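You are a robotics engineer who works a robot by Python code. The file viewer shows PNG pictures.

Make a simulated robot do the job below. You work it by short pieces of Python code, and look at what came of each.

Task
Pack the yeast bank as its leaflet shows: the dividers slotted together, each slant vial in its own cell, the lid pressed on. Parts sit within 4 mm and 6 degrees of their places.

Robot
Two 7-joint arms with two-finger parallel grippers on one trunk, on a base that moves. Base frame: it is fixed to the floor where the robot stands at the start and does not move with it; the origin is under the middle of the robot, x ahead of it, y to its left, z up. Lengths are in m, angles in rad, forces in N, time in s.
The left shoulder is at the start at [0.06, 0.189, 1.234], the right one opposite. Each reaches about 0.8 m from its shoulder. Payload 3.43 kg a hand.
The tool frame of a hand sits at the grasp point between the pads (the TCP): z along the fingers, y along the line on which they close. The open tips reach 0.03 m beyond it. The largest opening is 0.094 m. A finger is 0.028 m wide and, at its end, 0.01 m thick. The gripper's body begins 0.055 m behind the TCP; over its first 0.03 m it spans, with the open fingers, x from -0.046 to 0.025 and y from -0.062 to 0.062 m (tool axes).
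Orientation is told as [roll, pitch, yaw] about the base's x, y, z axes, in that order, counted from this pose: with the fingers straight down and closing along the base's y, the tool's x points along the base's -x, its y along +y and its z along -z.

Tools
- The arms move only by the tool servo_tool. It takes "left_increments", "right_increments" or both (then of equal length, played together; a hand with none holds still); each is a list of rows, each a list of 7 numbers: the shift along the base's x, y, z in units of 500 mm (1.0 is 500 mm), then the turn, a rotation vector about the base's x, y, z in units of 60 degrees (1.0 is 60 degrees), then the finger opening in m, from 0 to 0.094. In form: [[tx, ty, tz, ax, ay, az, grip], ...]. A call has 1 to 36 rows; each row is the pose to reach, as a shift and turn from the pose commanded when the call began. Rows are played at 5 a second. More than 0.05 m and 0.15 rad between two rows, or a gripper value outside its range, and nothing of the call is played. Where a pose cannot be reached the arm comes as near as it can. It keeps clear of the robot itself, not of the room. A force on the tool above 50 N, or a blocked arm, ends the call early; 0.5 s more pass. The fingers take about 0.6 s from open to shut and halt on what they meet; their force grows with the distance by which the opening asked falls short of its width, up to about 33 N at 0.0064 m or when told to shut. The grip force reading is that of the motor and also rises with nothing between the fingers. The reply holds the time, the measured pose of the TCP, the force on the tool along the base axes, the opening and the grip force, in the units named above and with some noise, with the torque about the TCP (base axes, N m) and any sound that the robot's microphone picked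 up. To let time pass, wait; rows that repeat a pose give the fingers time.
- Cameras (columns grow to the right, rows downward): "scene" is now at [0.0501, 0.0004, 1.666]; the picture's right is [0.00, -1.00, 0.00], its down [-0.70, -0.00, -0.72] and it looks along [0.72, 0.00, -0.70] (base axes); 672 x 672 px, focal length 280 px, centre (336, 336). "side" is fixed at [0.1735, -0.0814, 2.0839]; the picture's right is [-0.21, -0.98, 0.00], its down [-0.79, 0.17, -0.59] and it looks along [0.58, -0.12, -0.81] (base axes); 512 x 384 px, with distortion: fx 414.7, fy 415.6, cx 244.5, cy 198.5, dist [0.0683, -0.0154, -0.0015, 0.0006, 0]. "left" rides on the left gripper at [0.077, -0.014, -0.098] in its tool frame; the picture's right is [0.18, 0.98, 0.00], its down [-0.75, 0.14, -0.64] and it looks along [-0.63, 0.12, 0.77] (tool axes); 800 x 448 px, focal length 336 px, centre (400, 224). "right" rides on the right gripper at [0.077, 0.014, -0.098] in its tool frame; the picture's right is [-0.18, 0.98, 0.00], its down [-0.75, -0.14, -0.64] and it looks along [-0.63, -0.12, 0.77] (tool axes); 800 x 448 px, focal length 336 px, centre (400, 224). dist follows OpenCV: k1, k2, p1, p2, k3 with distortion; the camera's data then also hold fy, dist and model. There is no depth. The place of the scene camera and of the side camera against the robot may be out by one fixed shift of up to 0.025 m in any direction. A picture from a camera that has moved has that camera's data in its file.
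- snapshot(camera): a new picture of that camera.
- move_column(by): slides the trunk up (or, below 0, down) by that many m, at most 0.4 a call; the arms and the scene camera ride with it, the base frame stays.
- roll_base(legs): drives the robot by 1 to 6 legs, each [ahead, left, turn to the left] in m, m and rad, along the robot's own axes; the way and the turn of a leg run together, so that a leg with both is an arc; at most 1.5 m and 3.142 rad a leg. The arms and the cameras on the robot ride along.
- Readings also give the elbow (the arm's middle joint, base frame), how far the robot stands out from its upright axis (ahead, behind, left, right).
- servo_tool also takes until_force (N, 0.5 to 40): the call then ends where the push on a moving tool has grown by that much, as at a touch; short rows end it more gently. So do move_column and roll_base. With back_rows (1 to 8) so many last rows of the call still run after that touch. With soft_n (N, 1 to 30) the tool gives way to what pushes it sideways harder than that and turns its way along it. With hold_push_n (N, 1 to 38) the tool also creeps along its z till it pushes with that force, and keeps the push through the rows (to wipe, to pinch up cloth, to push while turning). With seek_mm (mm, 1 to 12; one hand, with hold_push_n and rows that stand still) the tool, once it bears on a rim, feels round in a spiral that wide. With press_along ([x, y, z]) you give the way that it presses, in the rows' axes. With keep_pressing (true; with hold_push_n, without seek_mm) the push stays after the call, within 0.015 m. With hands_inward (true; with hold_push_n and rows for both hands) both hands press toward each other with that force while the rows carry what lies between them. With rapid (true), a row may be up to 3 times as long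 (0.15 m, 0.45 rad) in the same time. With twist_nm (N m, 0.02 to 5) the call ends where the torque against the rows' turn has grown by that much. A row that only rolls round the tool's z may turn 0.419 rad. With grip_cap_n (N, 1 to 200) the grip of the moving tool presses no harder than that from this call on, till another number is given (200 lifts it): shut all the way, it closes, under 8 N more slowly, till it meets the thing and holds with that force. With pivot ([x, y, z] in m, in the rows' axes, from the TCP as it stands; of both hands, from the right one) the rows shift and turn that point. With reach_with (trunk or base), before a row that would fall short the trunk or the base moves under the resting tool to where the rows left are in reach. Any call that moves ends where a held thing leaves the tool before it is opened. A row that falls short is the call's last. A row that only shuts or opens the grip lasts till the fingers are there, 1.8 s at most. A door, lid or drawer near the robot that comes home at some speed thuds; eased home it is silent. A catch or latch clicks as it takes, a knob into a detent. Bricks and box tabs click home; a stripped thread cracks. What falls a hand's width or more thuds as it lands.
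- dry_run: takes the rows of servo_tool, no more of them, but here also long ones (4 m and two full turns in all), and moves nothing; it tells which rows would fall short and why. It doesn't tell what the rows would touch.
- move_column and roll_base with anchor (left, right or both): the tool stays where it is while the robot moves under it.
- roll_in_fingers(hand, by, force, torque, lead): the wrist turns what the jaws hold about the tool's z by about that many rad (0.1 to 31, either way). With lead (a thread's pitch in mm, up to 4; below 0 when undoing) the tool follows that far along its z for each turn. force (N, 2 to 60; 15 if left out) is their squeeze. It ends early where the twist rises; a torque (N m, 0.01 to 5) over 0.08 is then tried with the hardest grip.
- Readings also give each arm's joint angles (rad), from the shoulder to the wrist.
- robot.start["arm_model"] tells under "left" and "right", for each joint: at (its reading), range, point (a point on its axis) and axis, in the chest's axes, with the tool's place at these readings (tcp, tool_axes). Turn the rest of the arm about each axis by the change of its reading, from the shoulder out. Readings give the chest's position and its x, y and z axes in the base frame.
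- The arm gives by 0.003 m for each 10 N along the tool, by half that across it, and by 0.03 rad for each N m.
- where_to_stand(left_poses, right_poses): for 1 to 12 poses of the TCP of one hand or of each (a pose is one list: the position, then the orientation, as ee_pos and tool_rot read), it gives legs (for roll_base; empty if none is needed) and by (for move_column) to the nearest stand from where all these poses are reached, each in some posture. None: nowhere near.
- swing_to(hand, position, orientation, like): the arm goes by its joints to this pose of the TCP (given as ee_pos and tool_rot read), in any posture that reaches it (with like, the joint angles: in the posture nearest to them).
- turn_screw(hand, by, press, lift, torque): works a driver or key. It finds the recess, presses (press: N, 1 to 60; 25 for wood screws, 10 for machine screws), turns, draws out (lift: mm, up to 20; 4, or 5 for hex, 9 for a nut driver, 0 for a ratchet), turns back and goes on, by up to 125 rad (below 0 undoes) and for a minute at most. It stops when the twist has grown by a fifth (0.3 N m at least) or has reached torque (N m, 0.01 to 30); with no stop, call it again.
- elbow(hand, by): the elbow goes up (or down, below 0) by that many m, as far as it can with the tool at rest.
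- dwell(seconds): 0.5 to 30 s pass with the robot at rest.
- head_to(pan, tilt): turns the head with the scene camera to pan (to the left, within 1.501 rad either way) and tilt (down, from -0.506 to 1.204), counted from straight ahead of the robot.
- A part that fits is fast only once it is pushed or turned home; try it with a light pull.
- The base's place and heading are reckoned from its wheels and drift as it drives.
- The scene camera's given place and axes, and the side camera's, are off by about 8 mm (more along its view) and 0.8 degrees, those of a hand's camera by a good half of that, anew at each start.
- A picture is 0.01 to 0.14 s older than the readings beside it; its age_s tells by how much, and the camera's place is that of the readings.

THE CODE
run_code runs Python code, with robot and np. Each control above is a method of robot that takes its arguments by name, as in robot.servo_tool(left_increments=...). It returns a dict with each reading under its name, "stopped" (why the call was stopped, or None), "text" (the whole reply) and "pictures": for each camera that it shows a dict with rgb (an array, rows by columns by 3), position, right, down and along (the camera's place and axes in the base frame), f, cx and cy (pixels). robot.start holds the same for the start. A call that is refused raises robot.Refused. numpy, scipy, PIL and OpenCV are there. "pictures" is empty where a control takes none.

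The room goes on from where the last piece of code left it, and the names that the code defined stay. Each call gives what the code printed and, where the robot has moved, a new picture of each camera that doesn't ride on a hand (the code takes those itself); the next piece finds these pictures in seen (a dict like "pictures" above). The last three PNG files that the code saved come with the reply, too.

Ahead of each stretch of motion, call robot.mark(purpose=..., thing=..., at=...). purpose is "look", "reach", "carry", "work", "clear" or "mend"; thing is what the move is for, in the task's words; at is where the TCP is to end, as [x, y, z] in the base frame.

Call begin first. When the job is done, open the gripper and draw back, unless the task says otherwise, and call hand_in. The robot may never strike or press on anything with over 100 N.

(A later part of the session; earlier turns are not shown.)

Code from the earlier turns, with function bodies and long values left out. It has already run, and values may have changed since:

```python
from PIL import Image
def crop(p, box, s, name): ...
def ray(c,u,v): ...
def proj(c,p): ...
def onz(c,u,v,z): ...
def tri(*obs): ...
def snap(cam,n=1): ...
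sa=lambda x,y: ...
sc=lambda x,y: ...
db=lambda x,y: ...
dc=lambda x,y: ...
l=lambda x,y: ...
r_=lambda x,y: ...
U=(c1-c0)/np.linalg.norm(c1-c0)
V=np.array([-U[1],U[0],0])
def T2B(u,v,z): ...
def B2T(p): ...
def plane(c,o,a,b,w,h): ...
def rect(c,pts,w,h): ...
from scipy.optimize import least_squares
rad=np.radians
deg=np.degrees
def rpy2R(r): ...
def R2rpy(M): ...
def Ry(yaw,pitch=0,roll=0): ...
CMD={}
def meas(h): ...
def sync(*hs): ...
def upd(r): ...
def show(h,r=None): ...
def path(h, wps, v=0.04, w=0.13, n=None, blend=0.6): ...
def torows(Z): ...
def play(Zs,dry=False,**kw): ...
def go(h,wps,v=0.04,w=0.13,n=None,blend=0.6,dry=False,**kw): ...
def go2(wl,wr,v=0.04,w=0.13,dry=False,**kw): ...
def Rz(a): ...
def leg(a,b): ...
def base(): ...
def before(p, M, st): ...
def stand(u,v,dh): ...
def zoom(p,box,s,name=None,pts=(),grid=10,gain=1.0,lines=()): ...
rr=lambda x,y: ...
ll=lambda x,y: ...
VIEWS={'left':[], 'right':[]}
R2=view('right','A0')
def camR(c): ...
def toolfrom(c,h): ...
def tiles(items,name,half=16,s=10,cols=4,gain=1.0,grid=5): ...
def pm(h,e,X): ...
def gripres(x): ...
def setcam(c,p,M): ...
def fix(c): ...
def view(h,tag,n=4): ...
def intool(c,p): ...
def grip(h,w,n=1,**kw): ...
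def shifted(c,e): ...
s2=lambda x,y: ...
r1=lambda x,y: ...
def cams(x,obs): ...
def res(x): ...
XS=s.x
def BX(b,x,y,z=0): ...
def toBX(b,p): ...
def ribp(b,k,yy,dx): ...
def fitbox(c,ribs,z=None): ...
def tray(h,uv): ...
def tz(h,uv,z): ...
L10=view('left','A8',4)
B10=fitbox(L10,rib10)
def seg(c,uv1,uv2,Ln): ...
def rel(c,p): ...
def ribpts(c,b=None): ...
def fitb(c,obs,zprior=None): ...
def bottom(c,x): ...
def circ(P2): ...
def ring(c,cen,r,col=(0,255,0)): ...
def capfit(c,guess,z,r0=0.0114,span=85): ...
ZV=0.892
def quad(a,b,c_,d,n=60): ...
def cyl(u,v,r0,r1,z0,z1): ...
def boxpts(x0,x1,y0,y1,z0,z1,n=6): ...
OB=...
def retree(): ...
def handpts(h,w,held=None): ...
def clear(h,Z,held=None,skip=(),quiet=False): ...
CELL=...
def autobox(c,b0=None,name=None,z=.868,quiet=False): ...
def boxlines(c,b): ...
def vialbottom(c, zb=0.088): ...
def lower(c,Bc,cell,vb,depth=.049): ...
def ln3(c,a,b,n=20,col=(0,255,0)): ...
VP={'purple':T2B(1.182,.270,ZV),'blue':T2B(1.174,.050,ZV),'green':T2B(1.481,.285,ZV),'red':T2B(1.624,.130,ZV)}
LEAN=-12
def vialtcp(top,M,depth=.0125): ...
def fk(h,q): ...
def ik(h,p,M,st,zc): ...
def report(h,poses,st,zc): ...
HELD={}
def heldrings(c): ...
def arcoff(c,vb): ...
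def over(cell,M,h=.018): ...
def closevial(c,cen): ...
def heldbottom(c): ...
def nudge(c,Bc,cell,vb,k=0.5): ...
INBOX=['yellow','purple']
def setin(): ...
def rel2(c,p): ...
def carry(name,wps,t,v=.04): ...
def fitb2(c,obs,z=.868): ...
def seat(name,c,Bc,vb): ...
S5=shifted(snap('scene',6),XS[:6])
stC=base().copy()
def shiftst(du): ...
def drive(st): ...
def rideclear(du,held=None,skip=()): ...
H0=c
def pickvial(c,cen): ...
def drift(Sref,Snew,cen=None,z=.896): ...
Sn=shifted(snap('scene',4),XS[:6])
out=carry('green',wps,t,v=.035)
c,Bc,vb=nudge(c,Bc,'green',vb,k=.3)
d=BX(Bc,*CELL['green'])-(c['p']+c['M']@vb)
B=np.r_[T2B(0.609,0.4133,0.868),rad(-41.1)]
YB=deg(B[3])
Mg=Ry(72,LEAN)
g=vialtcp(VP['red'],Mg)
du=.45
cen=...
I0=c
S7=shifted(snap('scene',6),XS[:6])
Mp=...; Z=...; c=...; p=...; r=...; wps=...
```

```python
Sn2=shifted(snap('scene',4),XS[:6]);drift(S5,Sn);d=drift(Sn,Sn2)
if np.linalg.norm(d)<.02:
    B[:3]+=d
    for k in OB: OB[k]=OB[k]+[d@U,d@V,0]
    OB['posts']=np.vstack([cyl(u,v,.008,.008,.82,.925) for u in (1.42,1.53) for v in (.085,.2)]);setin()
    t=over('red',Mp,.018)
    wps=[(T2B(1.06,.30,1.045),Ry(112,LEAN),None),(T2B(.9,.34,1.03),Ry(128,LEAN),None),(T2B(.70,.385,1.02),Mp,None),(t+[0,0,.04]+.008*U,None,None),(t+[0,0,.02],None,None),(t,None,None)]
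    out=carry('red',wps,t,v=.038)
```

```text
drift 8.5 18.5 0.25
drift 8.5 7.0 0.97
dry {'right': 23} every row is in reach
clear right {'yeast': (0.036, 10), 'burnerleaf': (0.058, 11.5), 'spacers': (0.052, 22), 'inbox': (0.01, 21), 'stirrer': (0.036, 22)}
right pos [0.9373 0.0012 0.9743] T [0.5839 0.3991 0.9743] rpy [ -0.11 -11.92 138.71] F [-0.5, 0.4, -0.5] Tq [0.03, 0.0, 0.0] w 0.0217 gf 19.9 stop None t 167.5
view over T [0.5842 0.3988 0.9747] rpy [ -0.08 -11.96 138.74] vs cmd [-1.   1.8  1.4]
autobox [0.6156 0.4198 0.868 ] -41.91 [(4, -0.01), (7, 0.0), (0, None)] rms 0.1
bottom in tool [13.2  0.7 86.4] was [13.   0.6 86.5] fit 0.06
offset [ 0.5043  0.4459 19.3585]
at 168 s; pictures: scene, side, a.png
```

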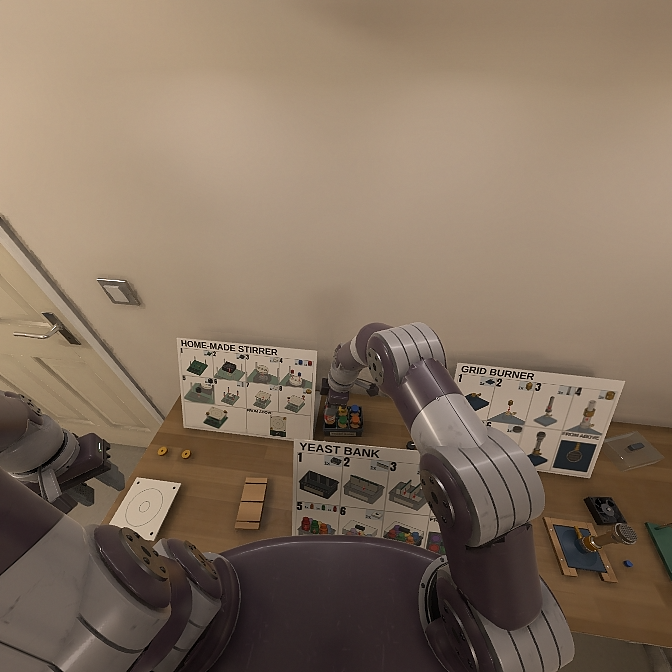

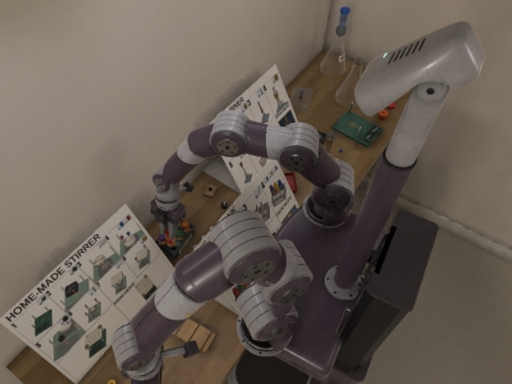

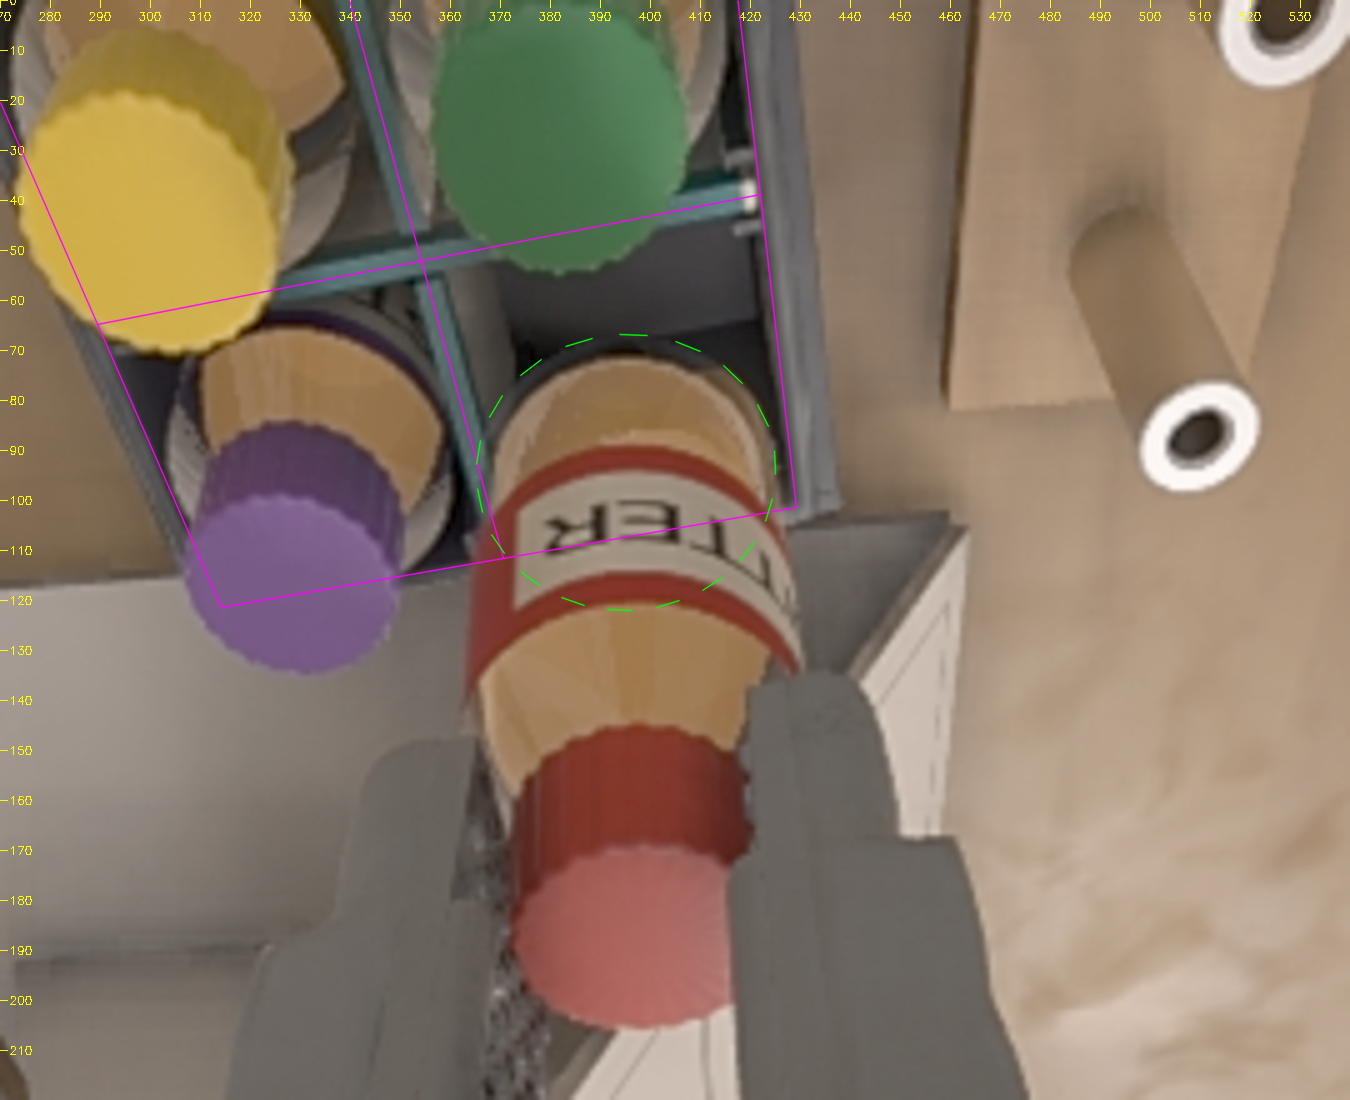

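```python
c,Bc,vb=out;Bc[:3]=BX(Bc,0,.0003)
print(seat('red',c,Bc,vb))
Image.fromarray(np.vstack([zoom(H0,(280,140,450,260),7,gain=1.4),zoom(I0,(365,205,484,275),10,gain=1.4)])).save('b.png')
Image.fromarray(np.hstack([zoom(S7,(435,405,510,460),10,gain=1.4),zoom(R2,(400,40,475,95+0),10,gain=1.0)])).save('c.png')
```

```text
shift [ -0.5  -0.1 -14.4]
right pos [ 0.937  -0.0002  0.9592] T [0.5847 0.398  0.9592] rpy [ -0.06 -11.97 138.77] F [-0.3, 0.1, 0.1] Tq [0.02, 0.02, -0.01] w 0.0217 gf 18.7 stop stopped in row 5 (right hand): the force on the tool changed by as much as was asked; the commanded pose now lies on the row's line, as far along as the tool got t 169.0
view seated T [0.5843 0.3985 0.9592] rpy [ -0.07 -11.96 138.76] vs cmd [ 0.1  0.7 -0. ]
seat offset [ 0.5626 -0.1961  3.8664]
False
at 169 s; pictures: scene, side, a.png, b.png, c.png
```

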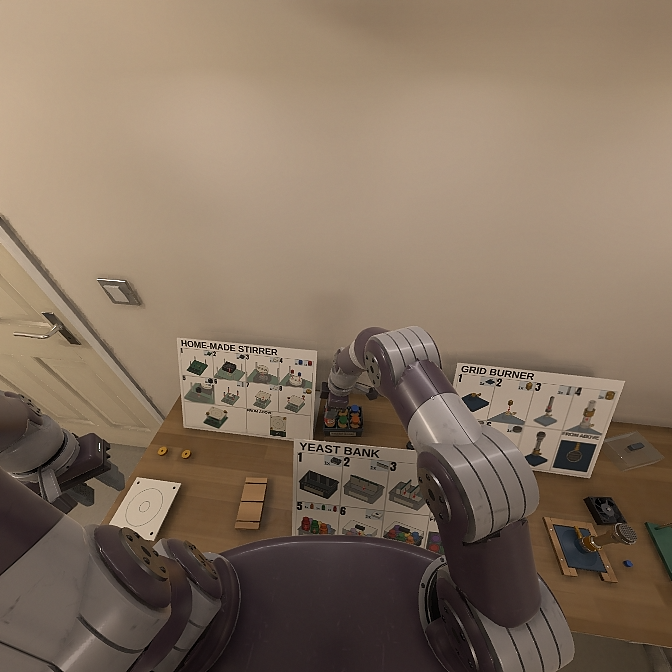

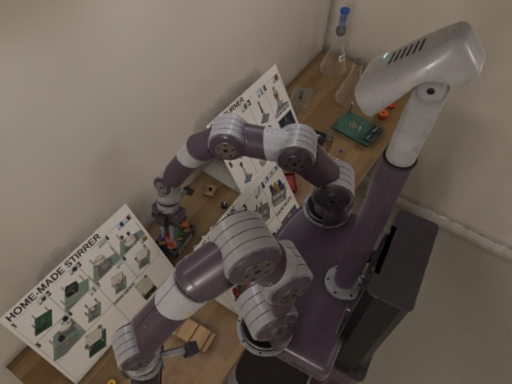

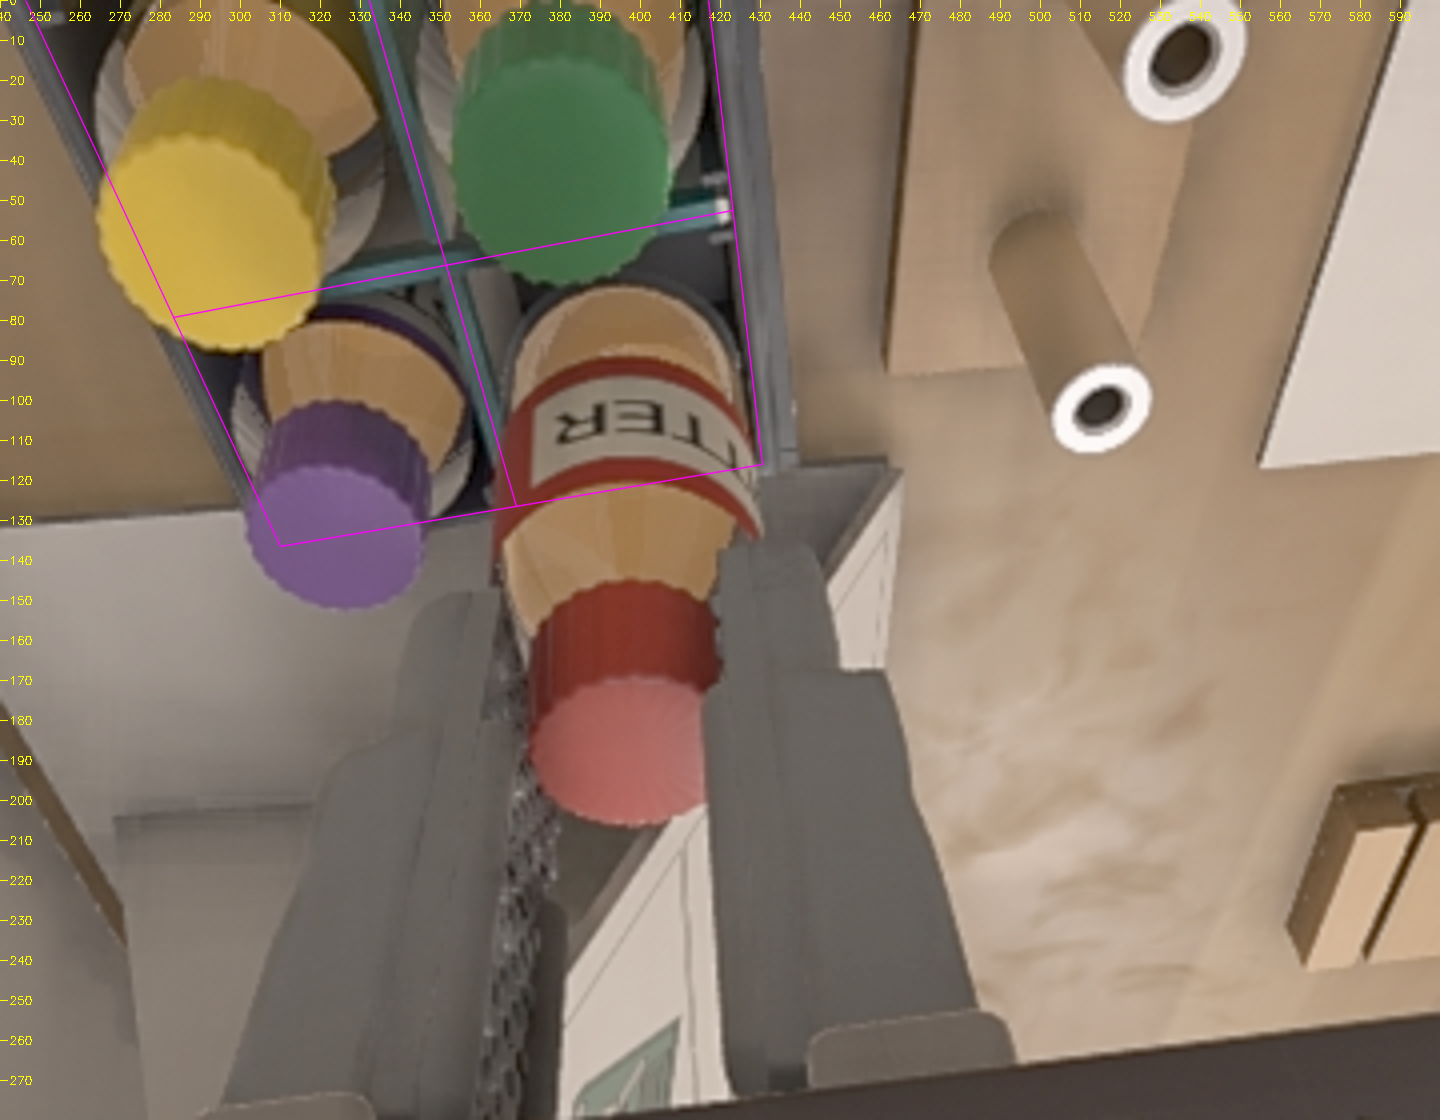

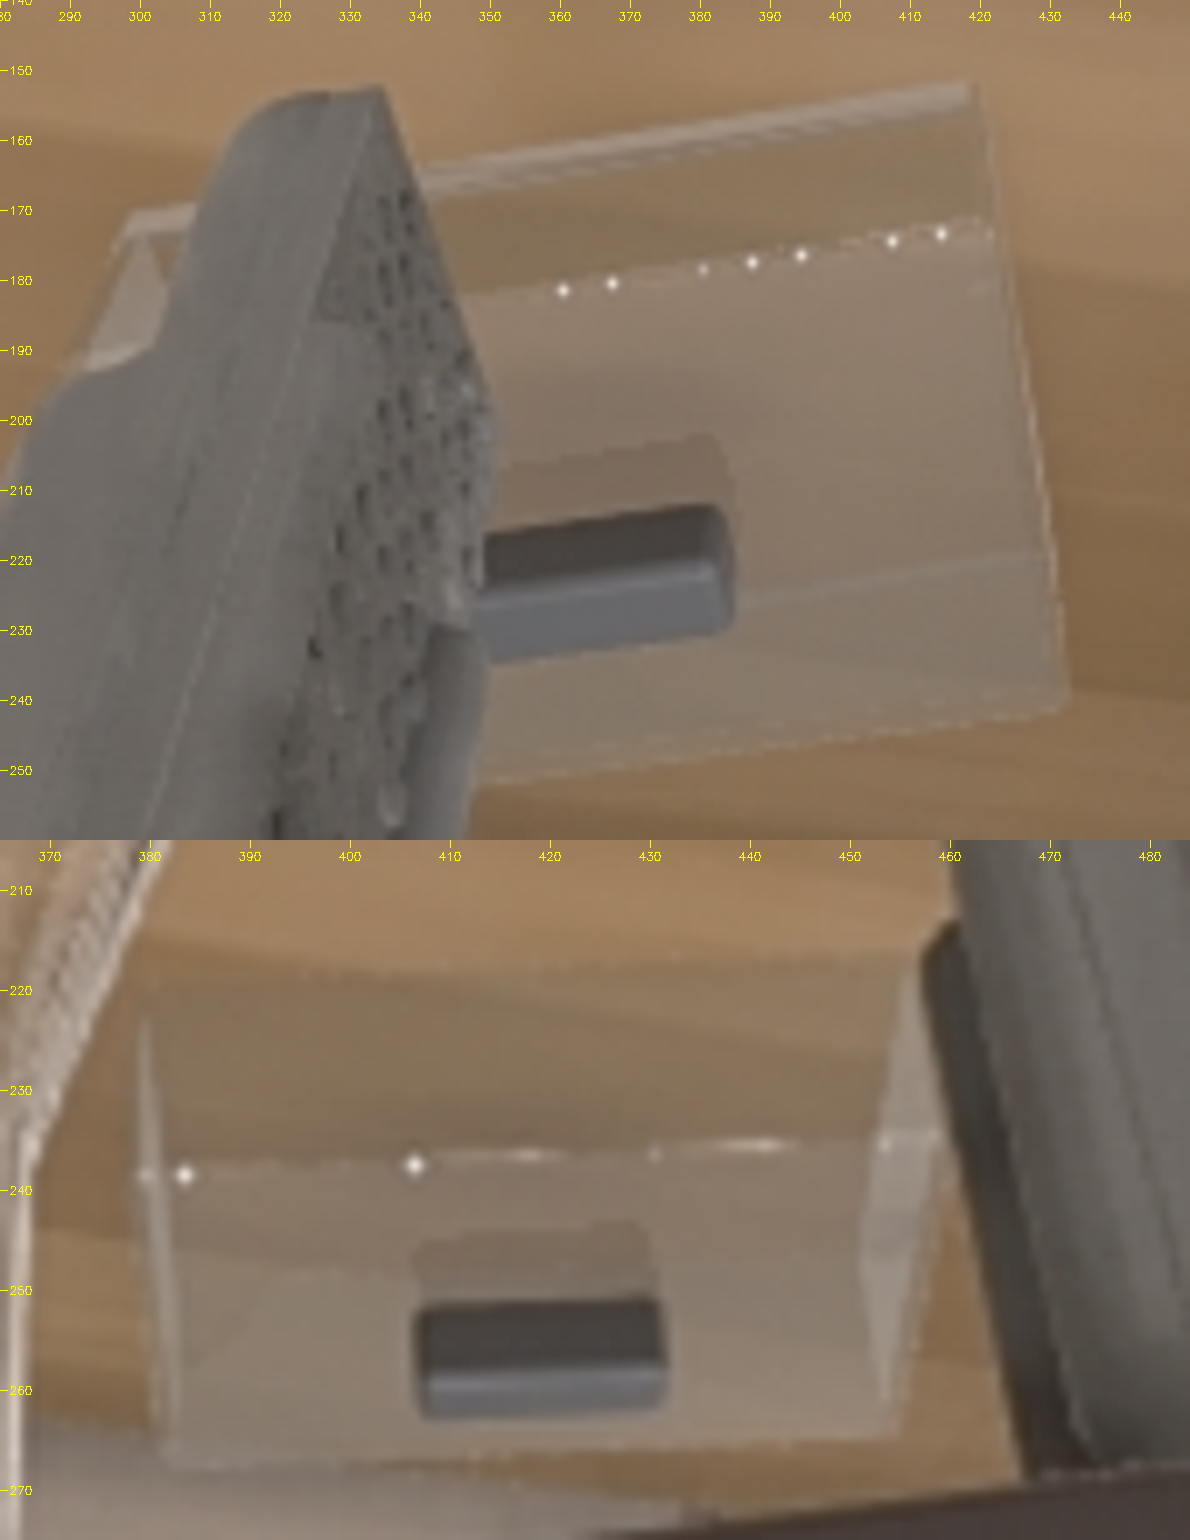

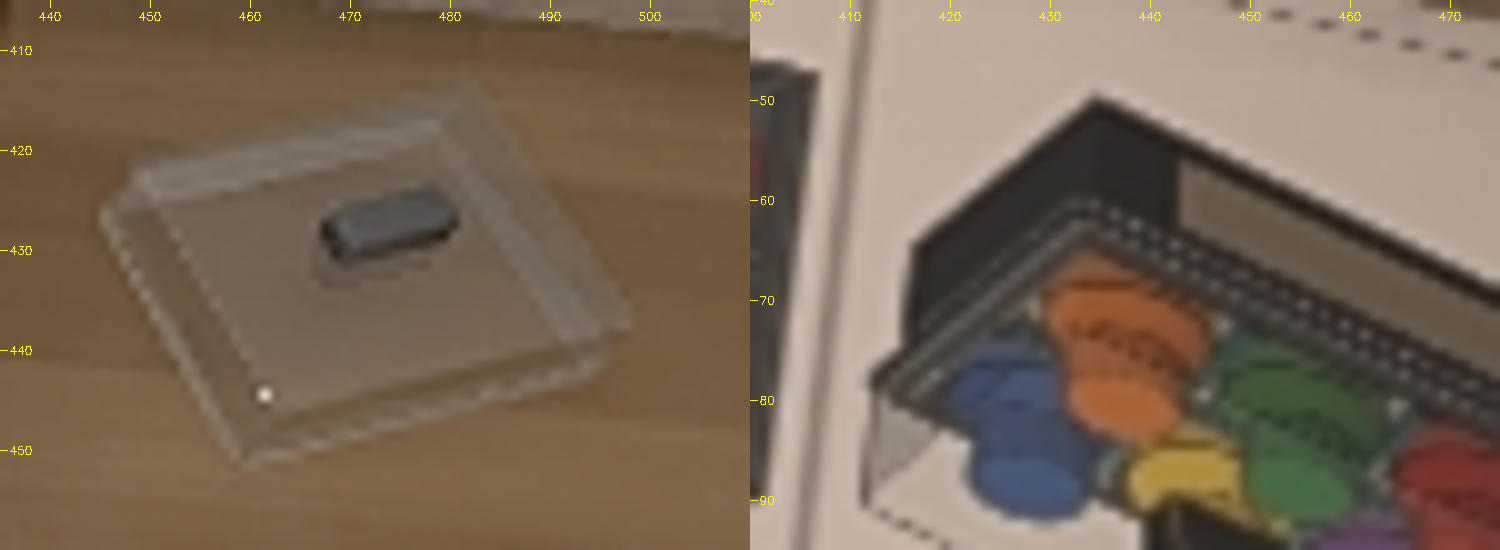

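```python
c=VIEWS['right'][-1]
for uv in [(395,68.5),(405,59.8),(365.5,95),(361.5,95),(426.5,90),(427.3,90)]: print(uv,(toBX(Bc,onz(c,*uv,.868))*1e3).round(1))
d=Rz(Bc[3])@[.0019,.0006,0]
Z=np.zeros((13,7));Z[:,:2]=d[:2];Z[:,2]=np.r_[.001,.001,np.linspace(-.002,-.052,11)]
r=play({'right':Z},until_force=5);c=view('right','seated')
zoom(c,(240,0,600,280),4,'a.png',gain=1.5,lines=boxlines(c,Bc));print((toBX(Bc,c['p']+c['M']@vb)-[*CELL['red'],0])*1e3)
```

```text
(395, 68.5) [-24.6 -22.    0. ]
(405, 59.8) [-21.1 -27.9   0. ]
(365.5, 95) [-36.3  -3.    0. ]
(361.5, 95) [-35.9  -0.8   0. ]
(426.5, 90) [-39.9 -37.    0. ]
(427.3, 90) [-39.9 -37.5   0. ]
right pos [ 0.939  -0.0009  0.9131] T [0.5866 0.3989 0.9131] rpy [  0.06 -11.92 138.71] F [-0.3, -0.6, 0.2] Tq [0.01, 0.03, 0.0] w 0.0217 gf 19.0 stop stopped in row 13 (right hand): the force on the tool changed by as much as was asked; the commanded pose now lies on the row's line, as far along as the tool got t 172.3
view seated T [0.5859 0.3991 0.9126] rpy [  0.02 -11.93 138.73] vs cmd [-0.4  0.6 -0.5]
[  2.2889   0.1581 -42.7079]
at 172 s; pictures: scene, side, a.png
```

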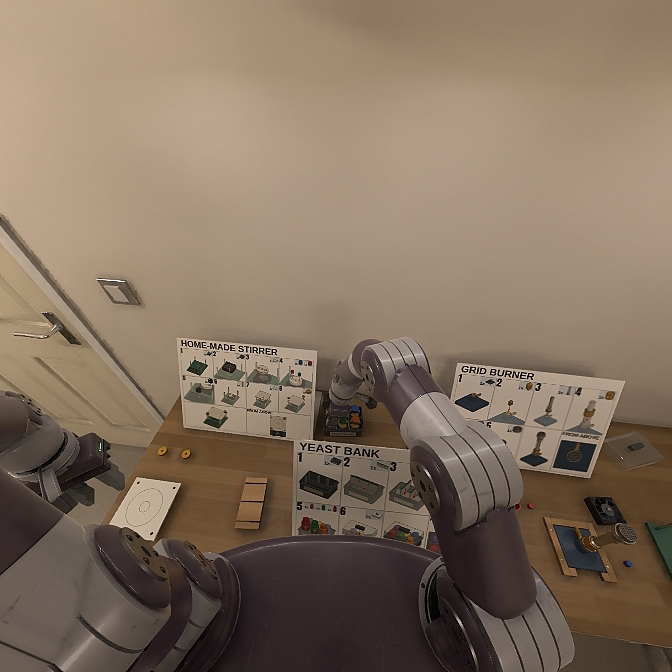

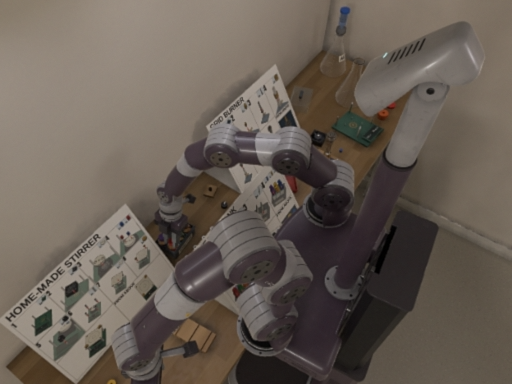

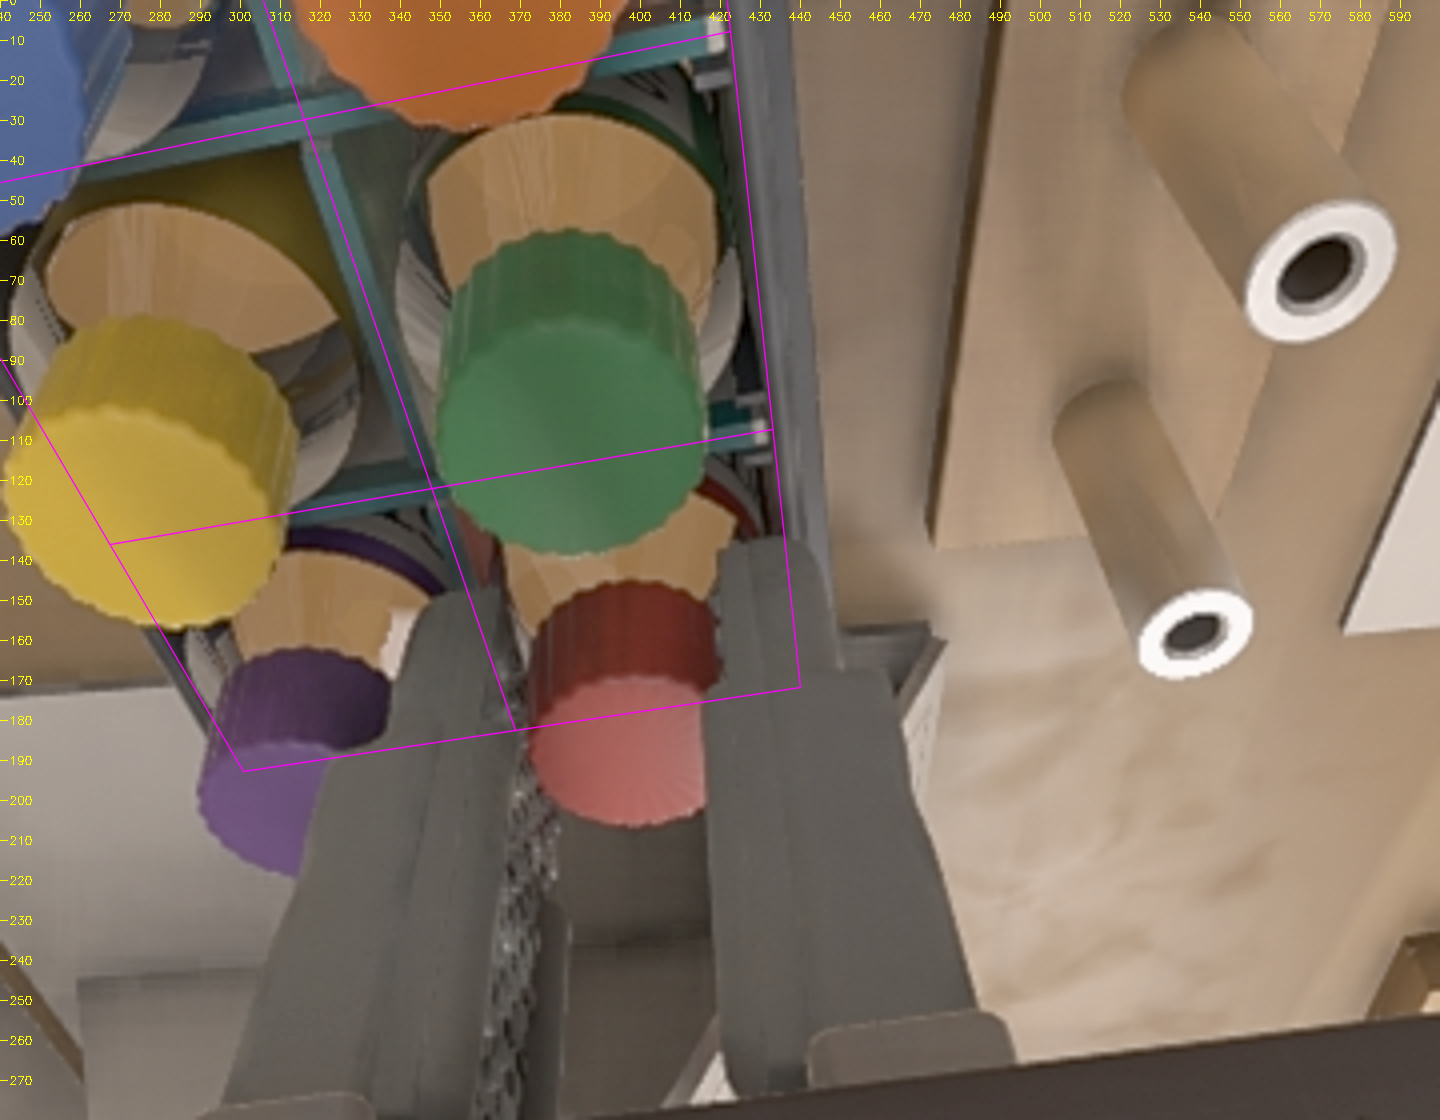

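```python
oH=[((-1,-1,0),(419.3,151.3)),((1,-1,0),(298,170.2)),((-1,-1,1),(422.5,171.3)),((-1,1,1),(432.7,240.8))];hH=[((-1,-1,0),(382.5,211.5)),((-1,-1,1),(383.5,220.7)),((-1,1,1),(385,230))]
oI=[((-1,-1,0),(456,216.3)),((1,-1,0),(378.7,219.5)),((-1,-1,1),(459.5,234)),((1,-1,1),(377.8,238.3)),((-1,1,1),(455,264.7)),((1,1,1),(381,267.8))];hI=[((-1,-1,0),(431,250.5)),((1,-1,0),(406.3,251.6)),((-1,1,1),(431.5,262)),((1,1,1),(407,263)),((1,-1,1),(406.5,258.6))]
def f(x):
    o=[]
    for c_,oo,hh,q in ((H0,oH,hH,x[6:9]),(I0,oI,hI,x[9:12])):
        b=[q[0],q[1],.822,q[2]]
        for m,uv in oo:o+=list(proj(c_,BX(b,*(np.array(m)*x[:3])))-uv)
        for m,uv in hh:o+=list(proj(c_,BX(b,*(np.array(m)*x[3:6]+[0,0,x[2]])))-uv)
    return np.array(o)
q0=[*T2B(1.49,.43,0)[:2],rad(-25)]
s=least_squares(f,[.062,.043,.038,.02,.006,.012,*q0,*q0],x_scale=.001);LD=s.x[:6];print(LD*1e3,B2T([*s.x[6:8],0]),deg(s.x[8]),B2T([*s.x[9:11],0]),deg(s.x[11]),s.fun.round(1));LP=s.x[9:12].copy()
# box rim, in the box frame, from several views
V_={v['tag']:v for v in VIEWS['left']};VR=VIEWS['right'];print([(i,v['tag']) for i,v in enumerate(VR)])
def inbox(c,b):
    d=dict(c);Q=Rz(-b[3]);d['position']=Q@(c['position']-b[:3])
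    for k in ('right','down','along'): d[k]=Q@c[k]
    return d
b1=np.r_[T2B(0.606,0.4104,0.868),rad(-40.8)];b2=np.r_[T2B(0.603,0.4109,0.868),rad(-40.8)];b3=np.r_[T2B(0.609,0.4133,0.868),rad(-41.2)]
ov=[v for v in VR if v['tag']=='over'];se=[v for v in VR if v['tag']=='seated'];G0=[v for v in VR if v['tag']=='G0'][0]
cA=inbox(V_['A9'],fitb2(V_['A9'],[((22.9,35.5),(335.5,85)),((15.5,35.5),(334.5,99.3)),((22.9,-35.5),(475.6,111.2)),((15.5,-35.5),(471,125)),((55.1,3.7),(413.5,24.3)),((55.1,-3.7),(430,27.7)),((-15.5,35.5),(331.3,154.4)),((-22.9,35.5),(330.5,165.6))]))
cB=inbox(ov[0],autobox(ov[0],b2));cC=inbox(se[0],b2);cD=inbox(G0,b2);cE=inbox(ov[2],autobox(ov[2],b3));cF=inbox(se[2],autobox(se[2],b3));cG=inbox(V_['C5'],autobox(V_['C5'],b1))
cs=[cA,cB,cC,cD,cE,cF,cG,inbox(L10,B10)]
tiles([(c_,*proj(c_,[.060,-.0405,-.002])) for c_ in cs],'a.png',half=24,s=8,cols=4,gain=1.6)
```

```text
[60.7874 42.0996 36.2469 19.125   5.3098 14.9703] [1.4801 0.4174 0.    ] -28.432266714270465 [1.4881 0.4119 0.    ] -28.773580348561186 [ 0.6  0.1  0.3  0.3 -0.8 -0.  -0.2  0.6  0.9 -0.6 -0.8  0.1  0.  -0.5
  0.7 -0.4 -0.9 -0.   0.7  0.8 -0.1  0.3 -0.7 -0.1  0.6  0.2 -0.2 -0.5
 -0.  -0.5 -0.1 -0.2 -0.2 -0.1  0.3  0.7]
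[(0, 'A0'), (1, 'A1'), (2, 'A2'), (3, 'E0'), (4, 'E1'), (5, 'pick'), (6, 'held'), (7, 'E4'), (8, 'near'), (9, 'E6'), (10, 'F0'), (11, 'pick'), (12, 'held'), (13, 'over'), (14, 'seated'), (15, 'G0'), (16, 'pick'), (17, 'held'), (18, 'over'), (19, 'seated'), (20, 'H0'), (21, 'pick'), (22, 'held'), (23, 'H3'), (24, 'over'), (25, 'near'), (26, 'seated'), (27, 'I0'), (28, 'pick'), (29, 'held'), (30, 'I3'), (31, 'over'), (32, 'seated'), (33, 'seated')]
box [0.6063 0.4108 0.868 ] -40.71 res [ 0.2 -0.4  0.2  0.3 -0.4  0.4 -0.4  0.1  0.2 -0.3  0.2 -0.1 -0.1 -0.1
 -0.   0.1  0.8]
autobox [0.6038 0.4107 0.868 ] -40.83 [(5, -0.31), (7, -0.0), (7, 0.19)] rms 0.21
autobox [0.6087 0.4134 0.868 ] -41.12 [(3, -0.07), (9, -0.01), (4, 0.06)] rms 0.1
autobox [0.6091 0.4125 0.868 ] -41.49 [(2, -0.04), (5, 0.0), (2, 0.04)] rms 0.03
autobox [0.6063 0.4104 0.868 ] -40.9 [(9, -0.24), (20, 0.0), (7, 0.41)] rms 0.22
at 172 s; pictures: a.png
```

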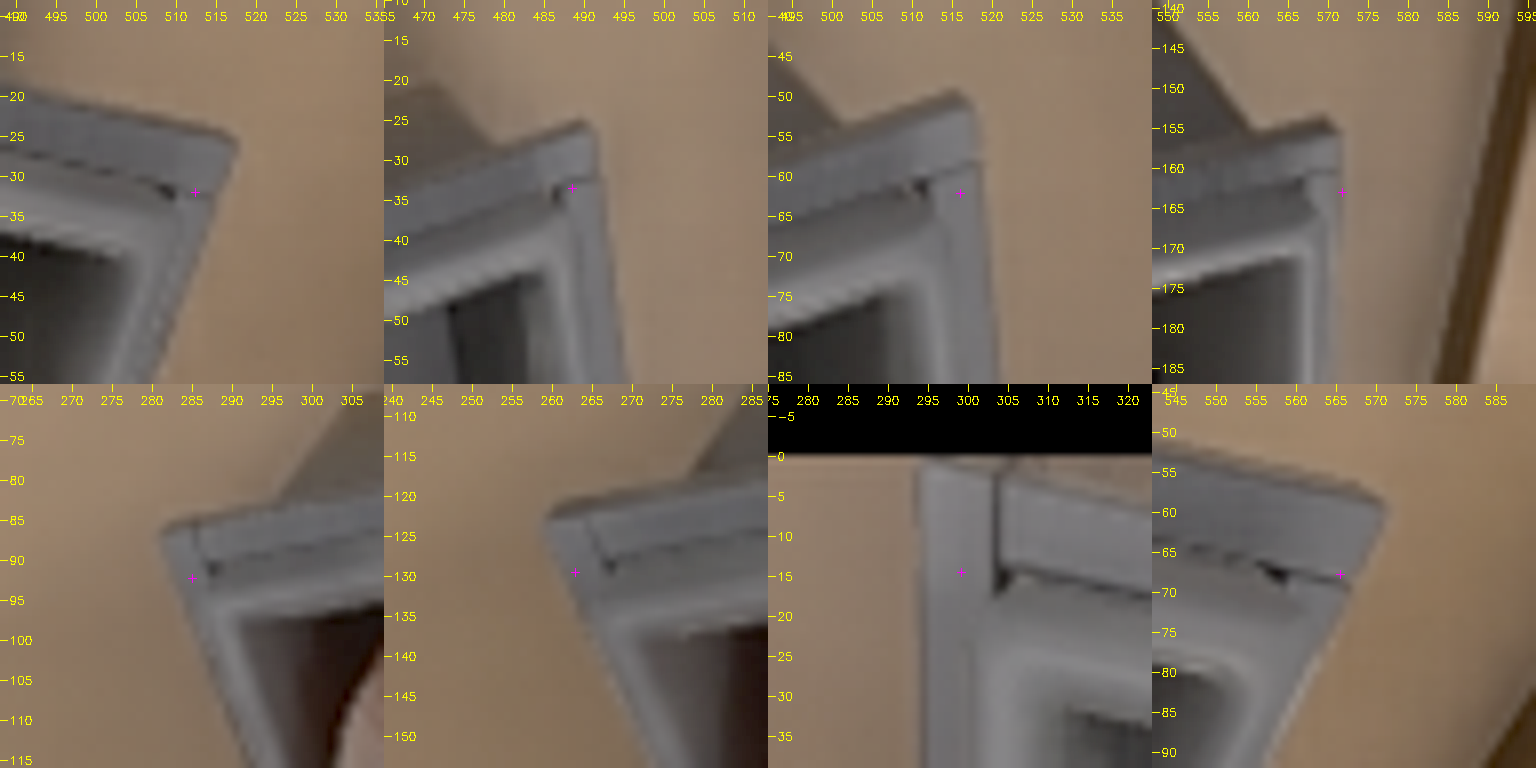

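```python
for n,uvs in {'ledge outer':[(517.8,26),(491.8,27.2),(518,51.8),(571.6,156),(281,86.5),(258.8,122.8),(294,1.0),(571.5,59.3)],
 'ledge inner':[(510,31.6),(486.7,33),(511.9,60.3),(567,161.2),(287,90.3),(266.3,128),(303.4,14),(559,67.2)],
 'wall inner':[(504.3,40.7),(485,43.8),(510,73.8),(566.3,170.8),(291,97.8),(271,137.8),(311.5,31),(551.5,80)]}.items():
    p,e=tri(*[(c_,*uv) for c_,uv in zip(cs,uvs)]);print(n,p*1e3,e)
B=np.r_[T2B(0.6165,0.4203,0.868),rad(-41.7)];YB=deg(B[3]);INBOX.append('red');setin()
p=CMD['right'][0];robot.mark(purpose='clear',thing='red slant vial',at=list(map(float,p+[0,0,.04])))
grip('right',0.028)
print('lid handle in head camera',B2T(onz(Sn2,635.5,445.5,.873)),B2T(onz(S7,474.5,426.3,.873)))
LC=T2B(1.495,.415,.873);Mg=Ry(180-29);du=.47;g=LC+[0,0,.02]
report('right',{'g':(g,Mg),'hi':(g+[0,0,.1],Mg)},shiftst(du),1.232)
wps=[(p+[0,0,.03],None,None),(p+[0,0,.055],None,None),(T2B(.72,.38,1.0),Ry(140,-8),0.05),(T2B(.92,.335,1.02),Ry(145,-3),None),(T2B(1.01,.33,1.02),Mg,None)]
Z=path('right',wps,v=.04,blend=.45);r=play({'right':Z},dry=True)
if clear('right',Z,skip=('inbox',))>.02 and 'every row' in r['text']:
    robot.mark(purpose='reach',thing='lid',at=list(map(float,g)))
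    r=play({'right':Z});Sref=shifted(snap('scene',4),XS[:6]);J0=view('right','J0')
    zoom(Sref,(305,390,385,450),9,'b.png',gain=1.4)
    if not r['stopped'] and rideclear(du)>.035:
        drive(shiftst(du));c=view('right','J1')
        zoom(c,(0,0,800,448),2,'a.png',grid=50,pts=[proj(c,LC)])
```

```text
ledge outer [ 62.2485 -42.8079  -5.8183] [0.0003, 0.0007, 0.0004, 0.0011, 0.0005, 0.0002, 0.0002, 0.0003]
ledge inner [ 59.6337 -39.9857  -5.6261] [0.0005, 0.0002, 0.0004, 0.001, 0.0005, 0.0004, 0.0002, 0.0005]
wall inner [ 56.5033 -37.1953   0.1778] [0.0004, 0.0005, 0.0004, 0.0006, 0.0005, 0.0005, 0.0006, 0.0003]
right pos [0.939  0.0005 0.9139] T [0.5856 0.3999 0.9139] rpy [  0.17 -11.8  138.71] F [-0.3, 0.4, -0.2] Tq [0.0, 0.0, 0.03] w 0.0293 gf 0.0 stop None t 172.9
lid handle in head camera [1.4713 0.4139 0.873 ] [1.4798 0.4194 0.873 ]
  g            [ 0.52  1.14  0.1   1.4  -0.    0.5  -2.31] err 0.0 margin 0.46 dist 0.485
  hi           [ 0.52  0.89  0.1   1.5  -0.    0.65 -2.31] err 0.0 margin 0.31 dist 0.468
dry {'right': 15} every row is in reach
clear right {'stirrer': (0.025, 0.5), 'spacers': (0.042, 0), 'yeast': (0.031, 13.5), 'burnerleaf': (0.06, 11)}
right pos [ 1.1769 -0.3563  1.0203] T [1.0085 0.3287 1.0203] rpy [ -0.06  -0.17 151.03] F [0.3, 0.2, 0.8] Tq [0.02, 0.03, 0.01] w 0.0488 gf 0.0 stop None t 176.4
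view J0 T [1.0077 0.3293 1.0212] rpy [ -0.12  -0.18 150.98] vs cmd [-2.1  1.2  1.2]
clear right {'yeast': (0.044, 0.5), 'burnerleaf': (0.068, 8.5)}
drive None [ 0.0074 -0.0085  0.015 ]
right pos [ 1.5182 -0.7135  1.0209] T [1.5025 0.3325 1.0209] rpy [ -0.06  -0.06 151.43] F [0.3, 0.2, 0.5] Tq [-0.02, -0.05, -0.01] w 0.0488 gf 0.1 stop None t 179.4
view J1 T [1.5017 0.3324 1.0211] rpy [ -0.04  -0.08 151.42] vs cmd [-0.6  0.4  0.2]
at 179 s; pictures: scene, side, b.png, a.png
```

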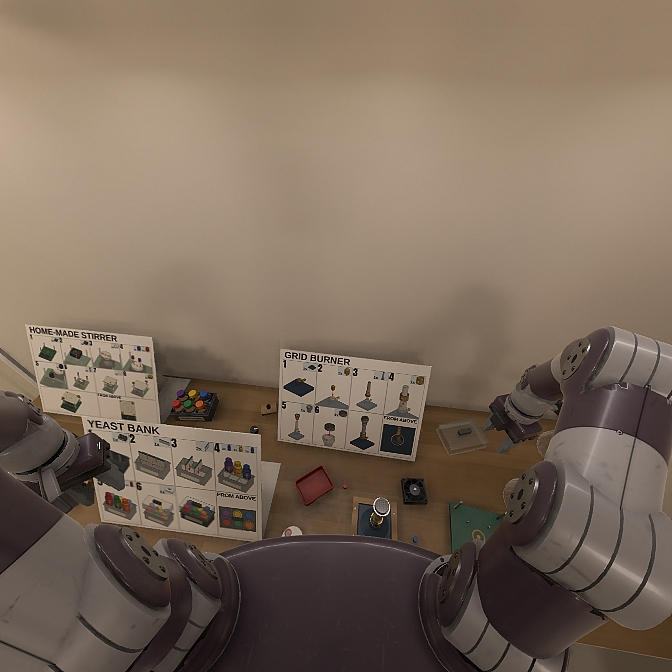

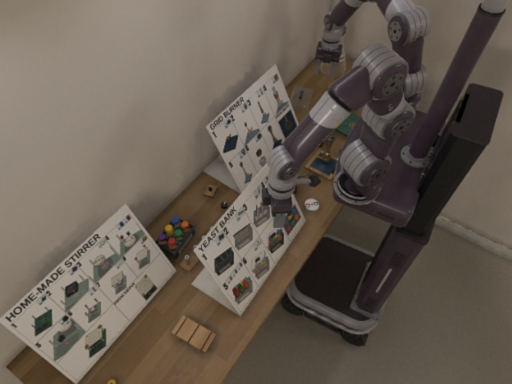

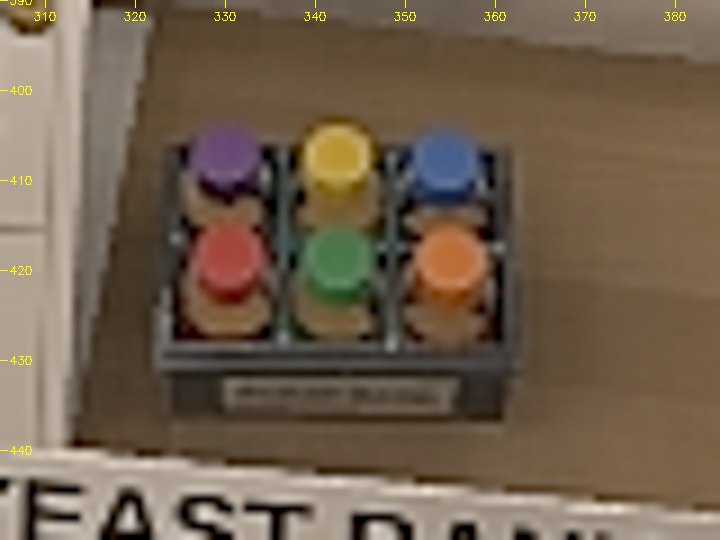

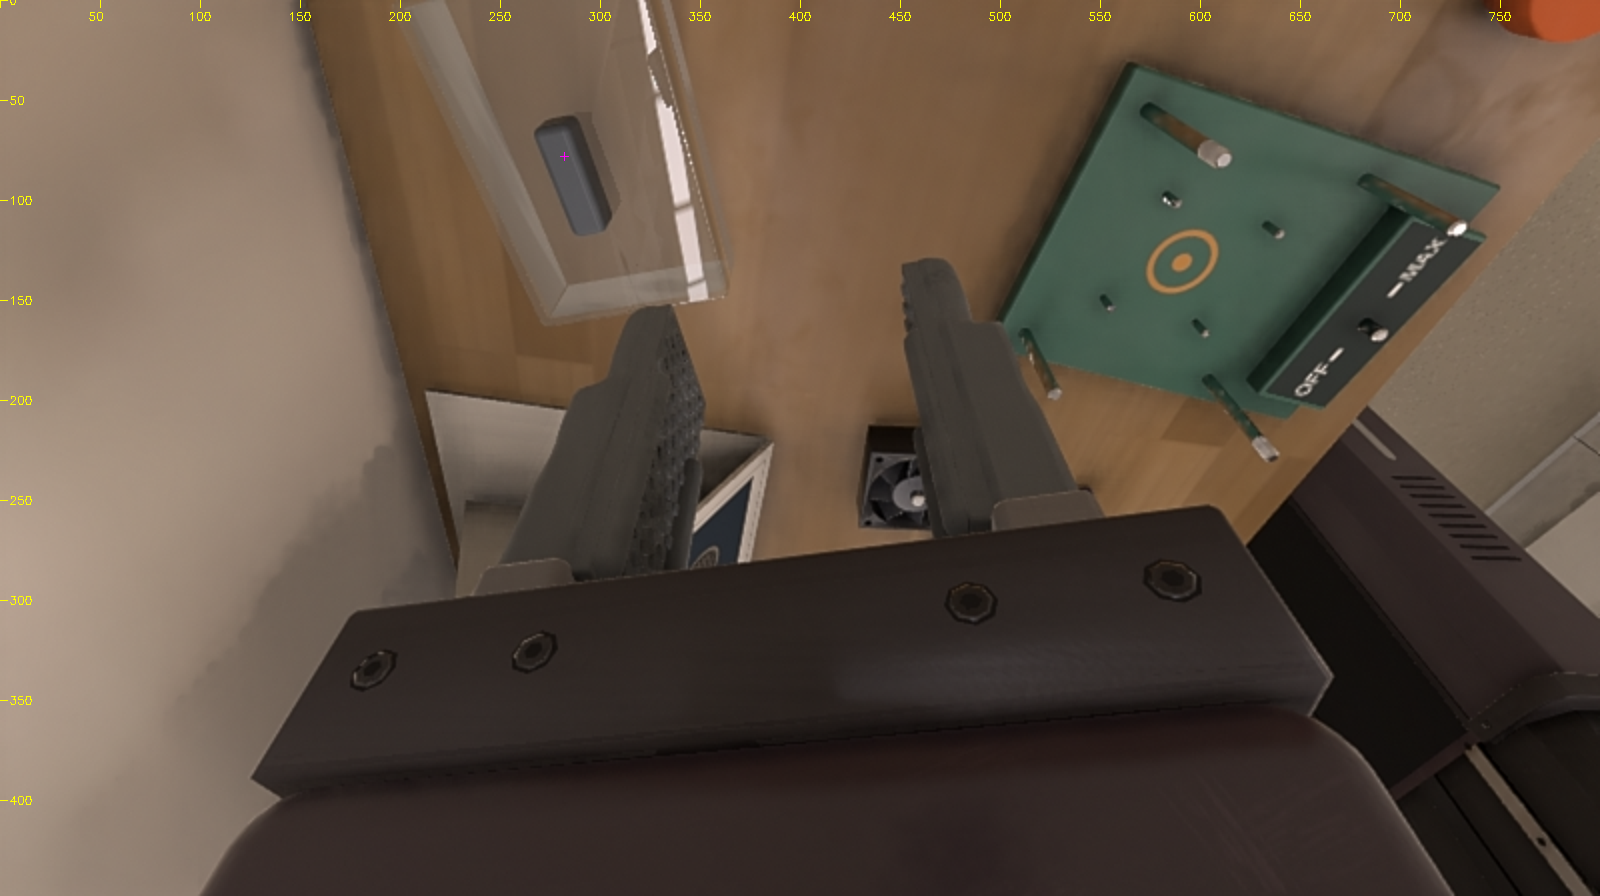

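```python
J1=c
LC=onz(c,285,90,.8735);a=onz(c,277.5,62,.8735);b=onz(c,294,117,.8735);yw=deg(np.arctan2(*(b-a)[1::-1]));LC=(a+b)/2;print(B2T(LC),yw,np.linalg.norm(a-b))
e0=onz(c,272,163,.859);e1=onz(c,203,0,.859);print(deg(np.arctan2(*(e0-e1)[1::-1])))
Mg=Ry(151.3)
wps=[(LC+[0,0,.11],Mg,None),(LC+[0,0,.06],None,0.045)];Z=path('right',wps,v=.03)
if clear('right',Z)>.03:
    play({'right':Z});c=view('right','J2',8);zoom(c,(280,0,520,240),6,'a.png',gain=1.3)
```

```text
[1.4866 0.4129 0.8735] 145.80853740512617 0.0390989964699794
148.0960413619128
clear right {'flask': (0.073, 0), 'burnerleaf': (0.075, 6.5)}
right pos [ 1.5657 -0.6476  0.9323] T [1.487  0.4123 0.9323] rpy [ -0.11  -0.17 151.38] F [-0.2, -0.1, 0.2] Tq [0.02, 0.0, 0.04] w 0.0454 gf 0.0 stop None t 181.8
view J2 T [1.4872 0.4123 0.9326] rpy [ -0.16  -0.17 151.43] vs cmd [-0.  -0.9 -0.9]
at 182 s; pictures: scene, side, a.png
```

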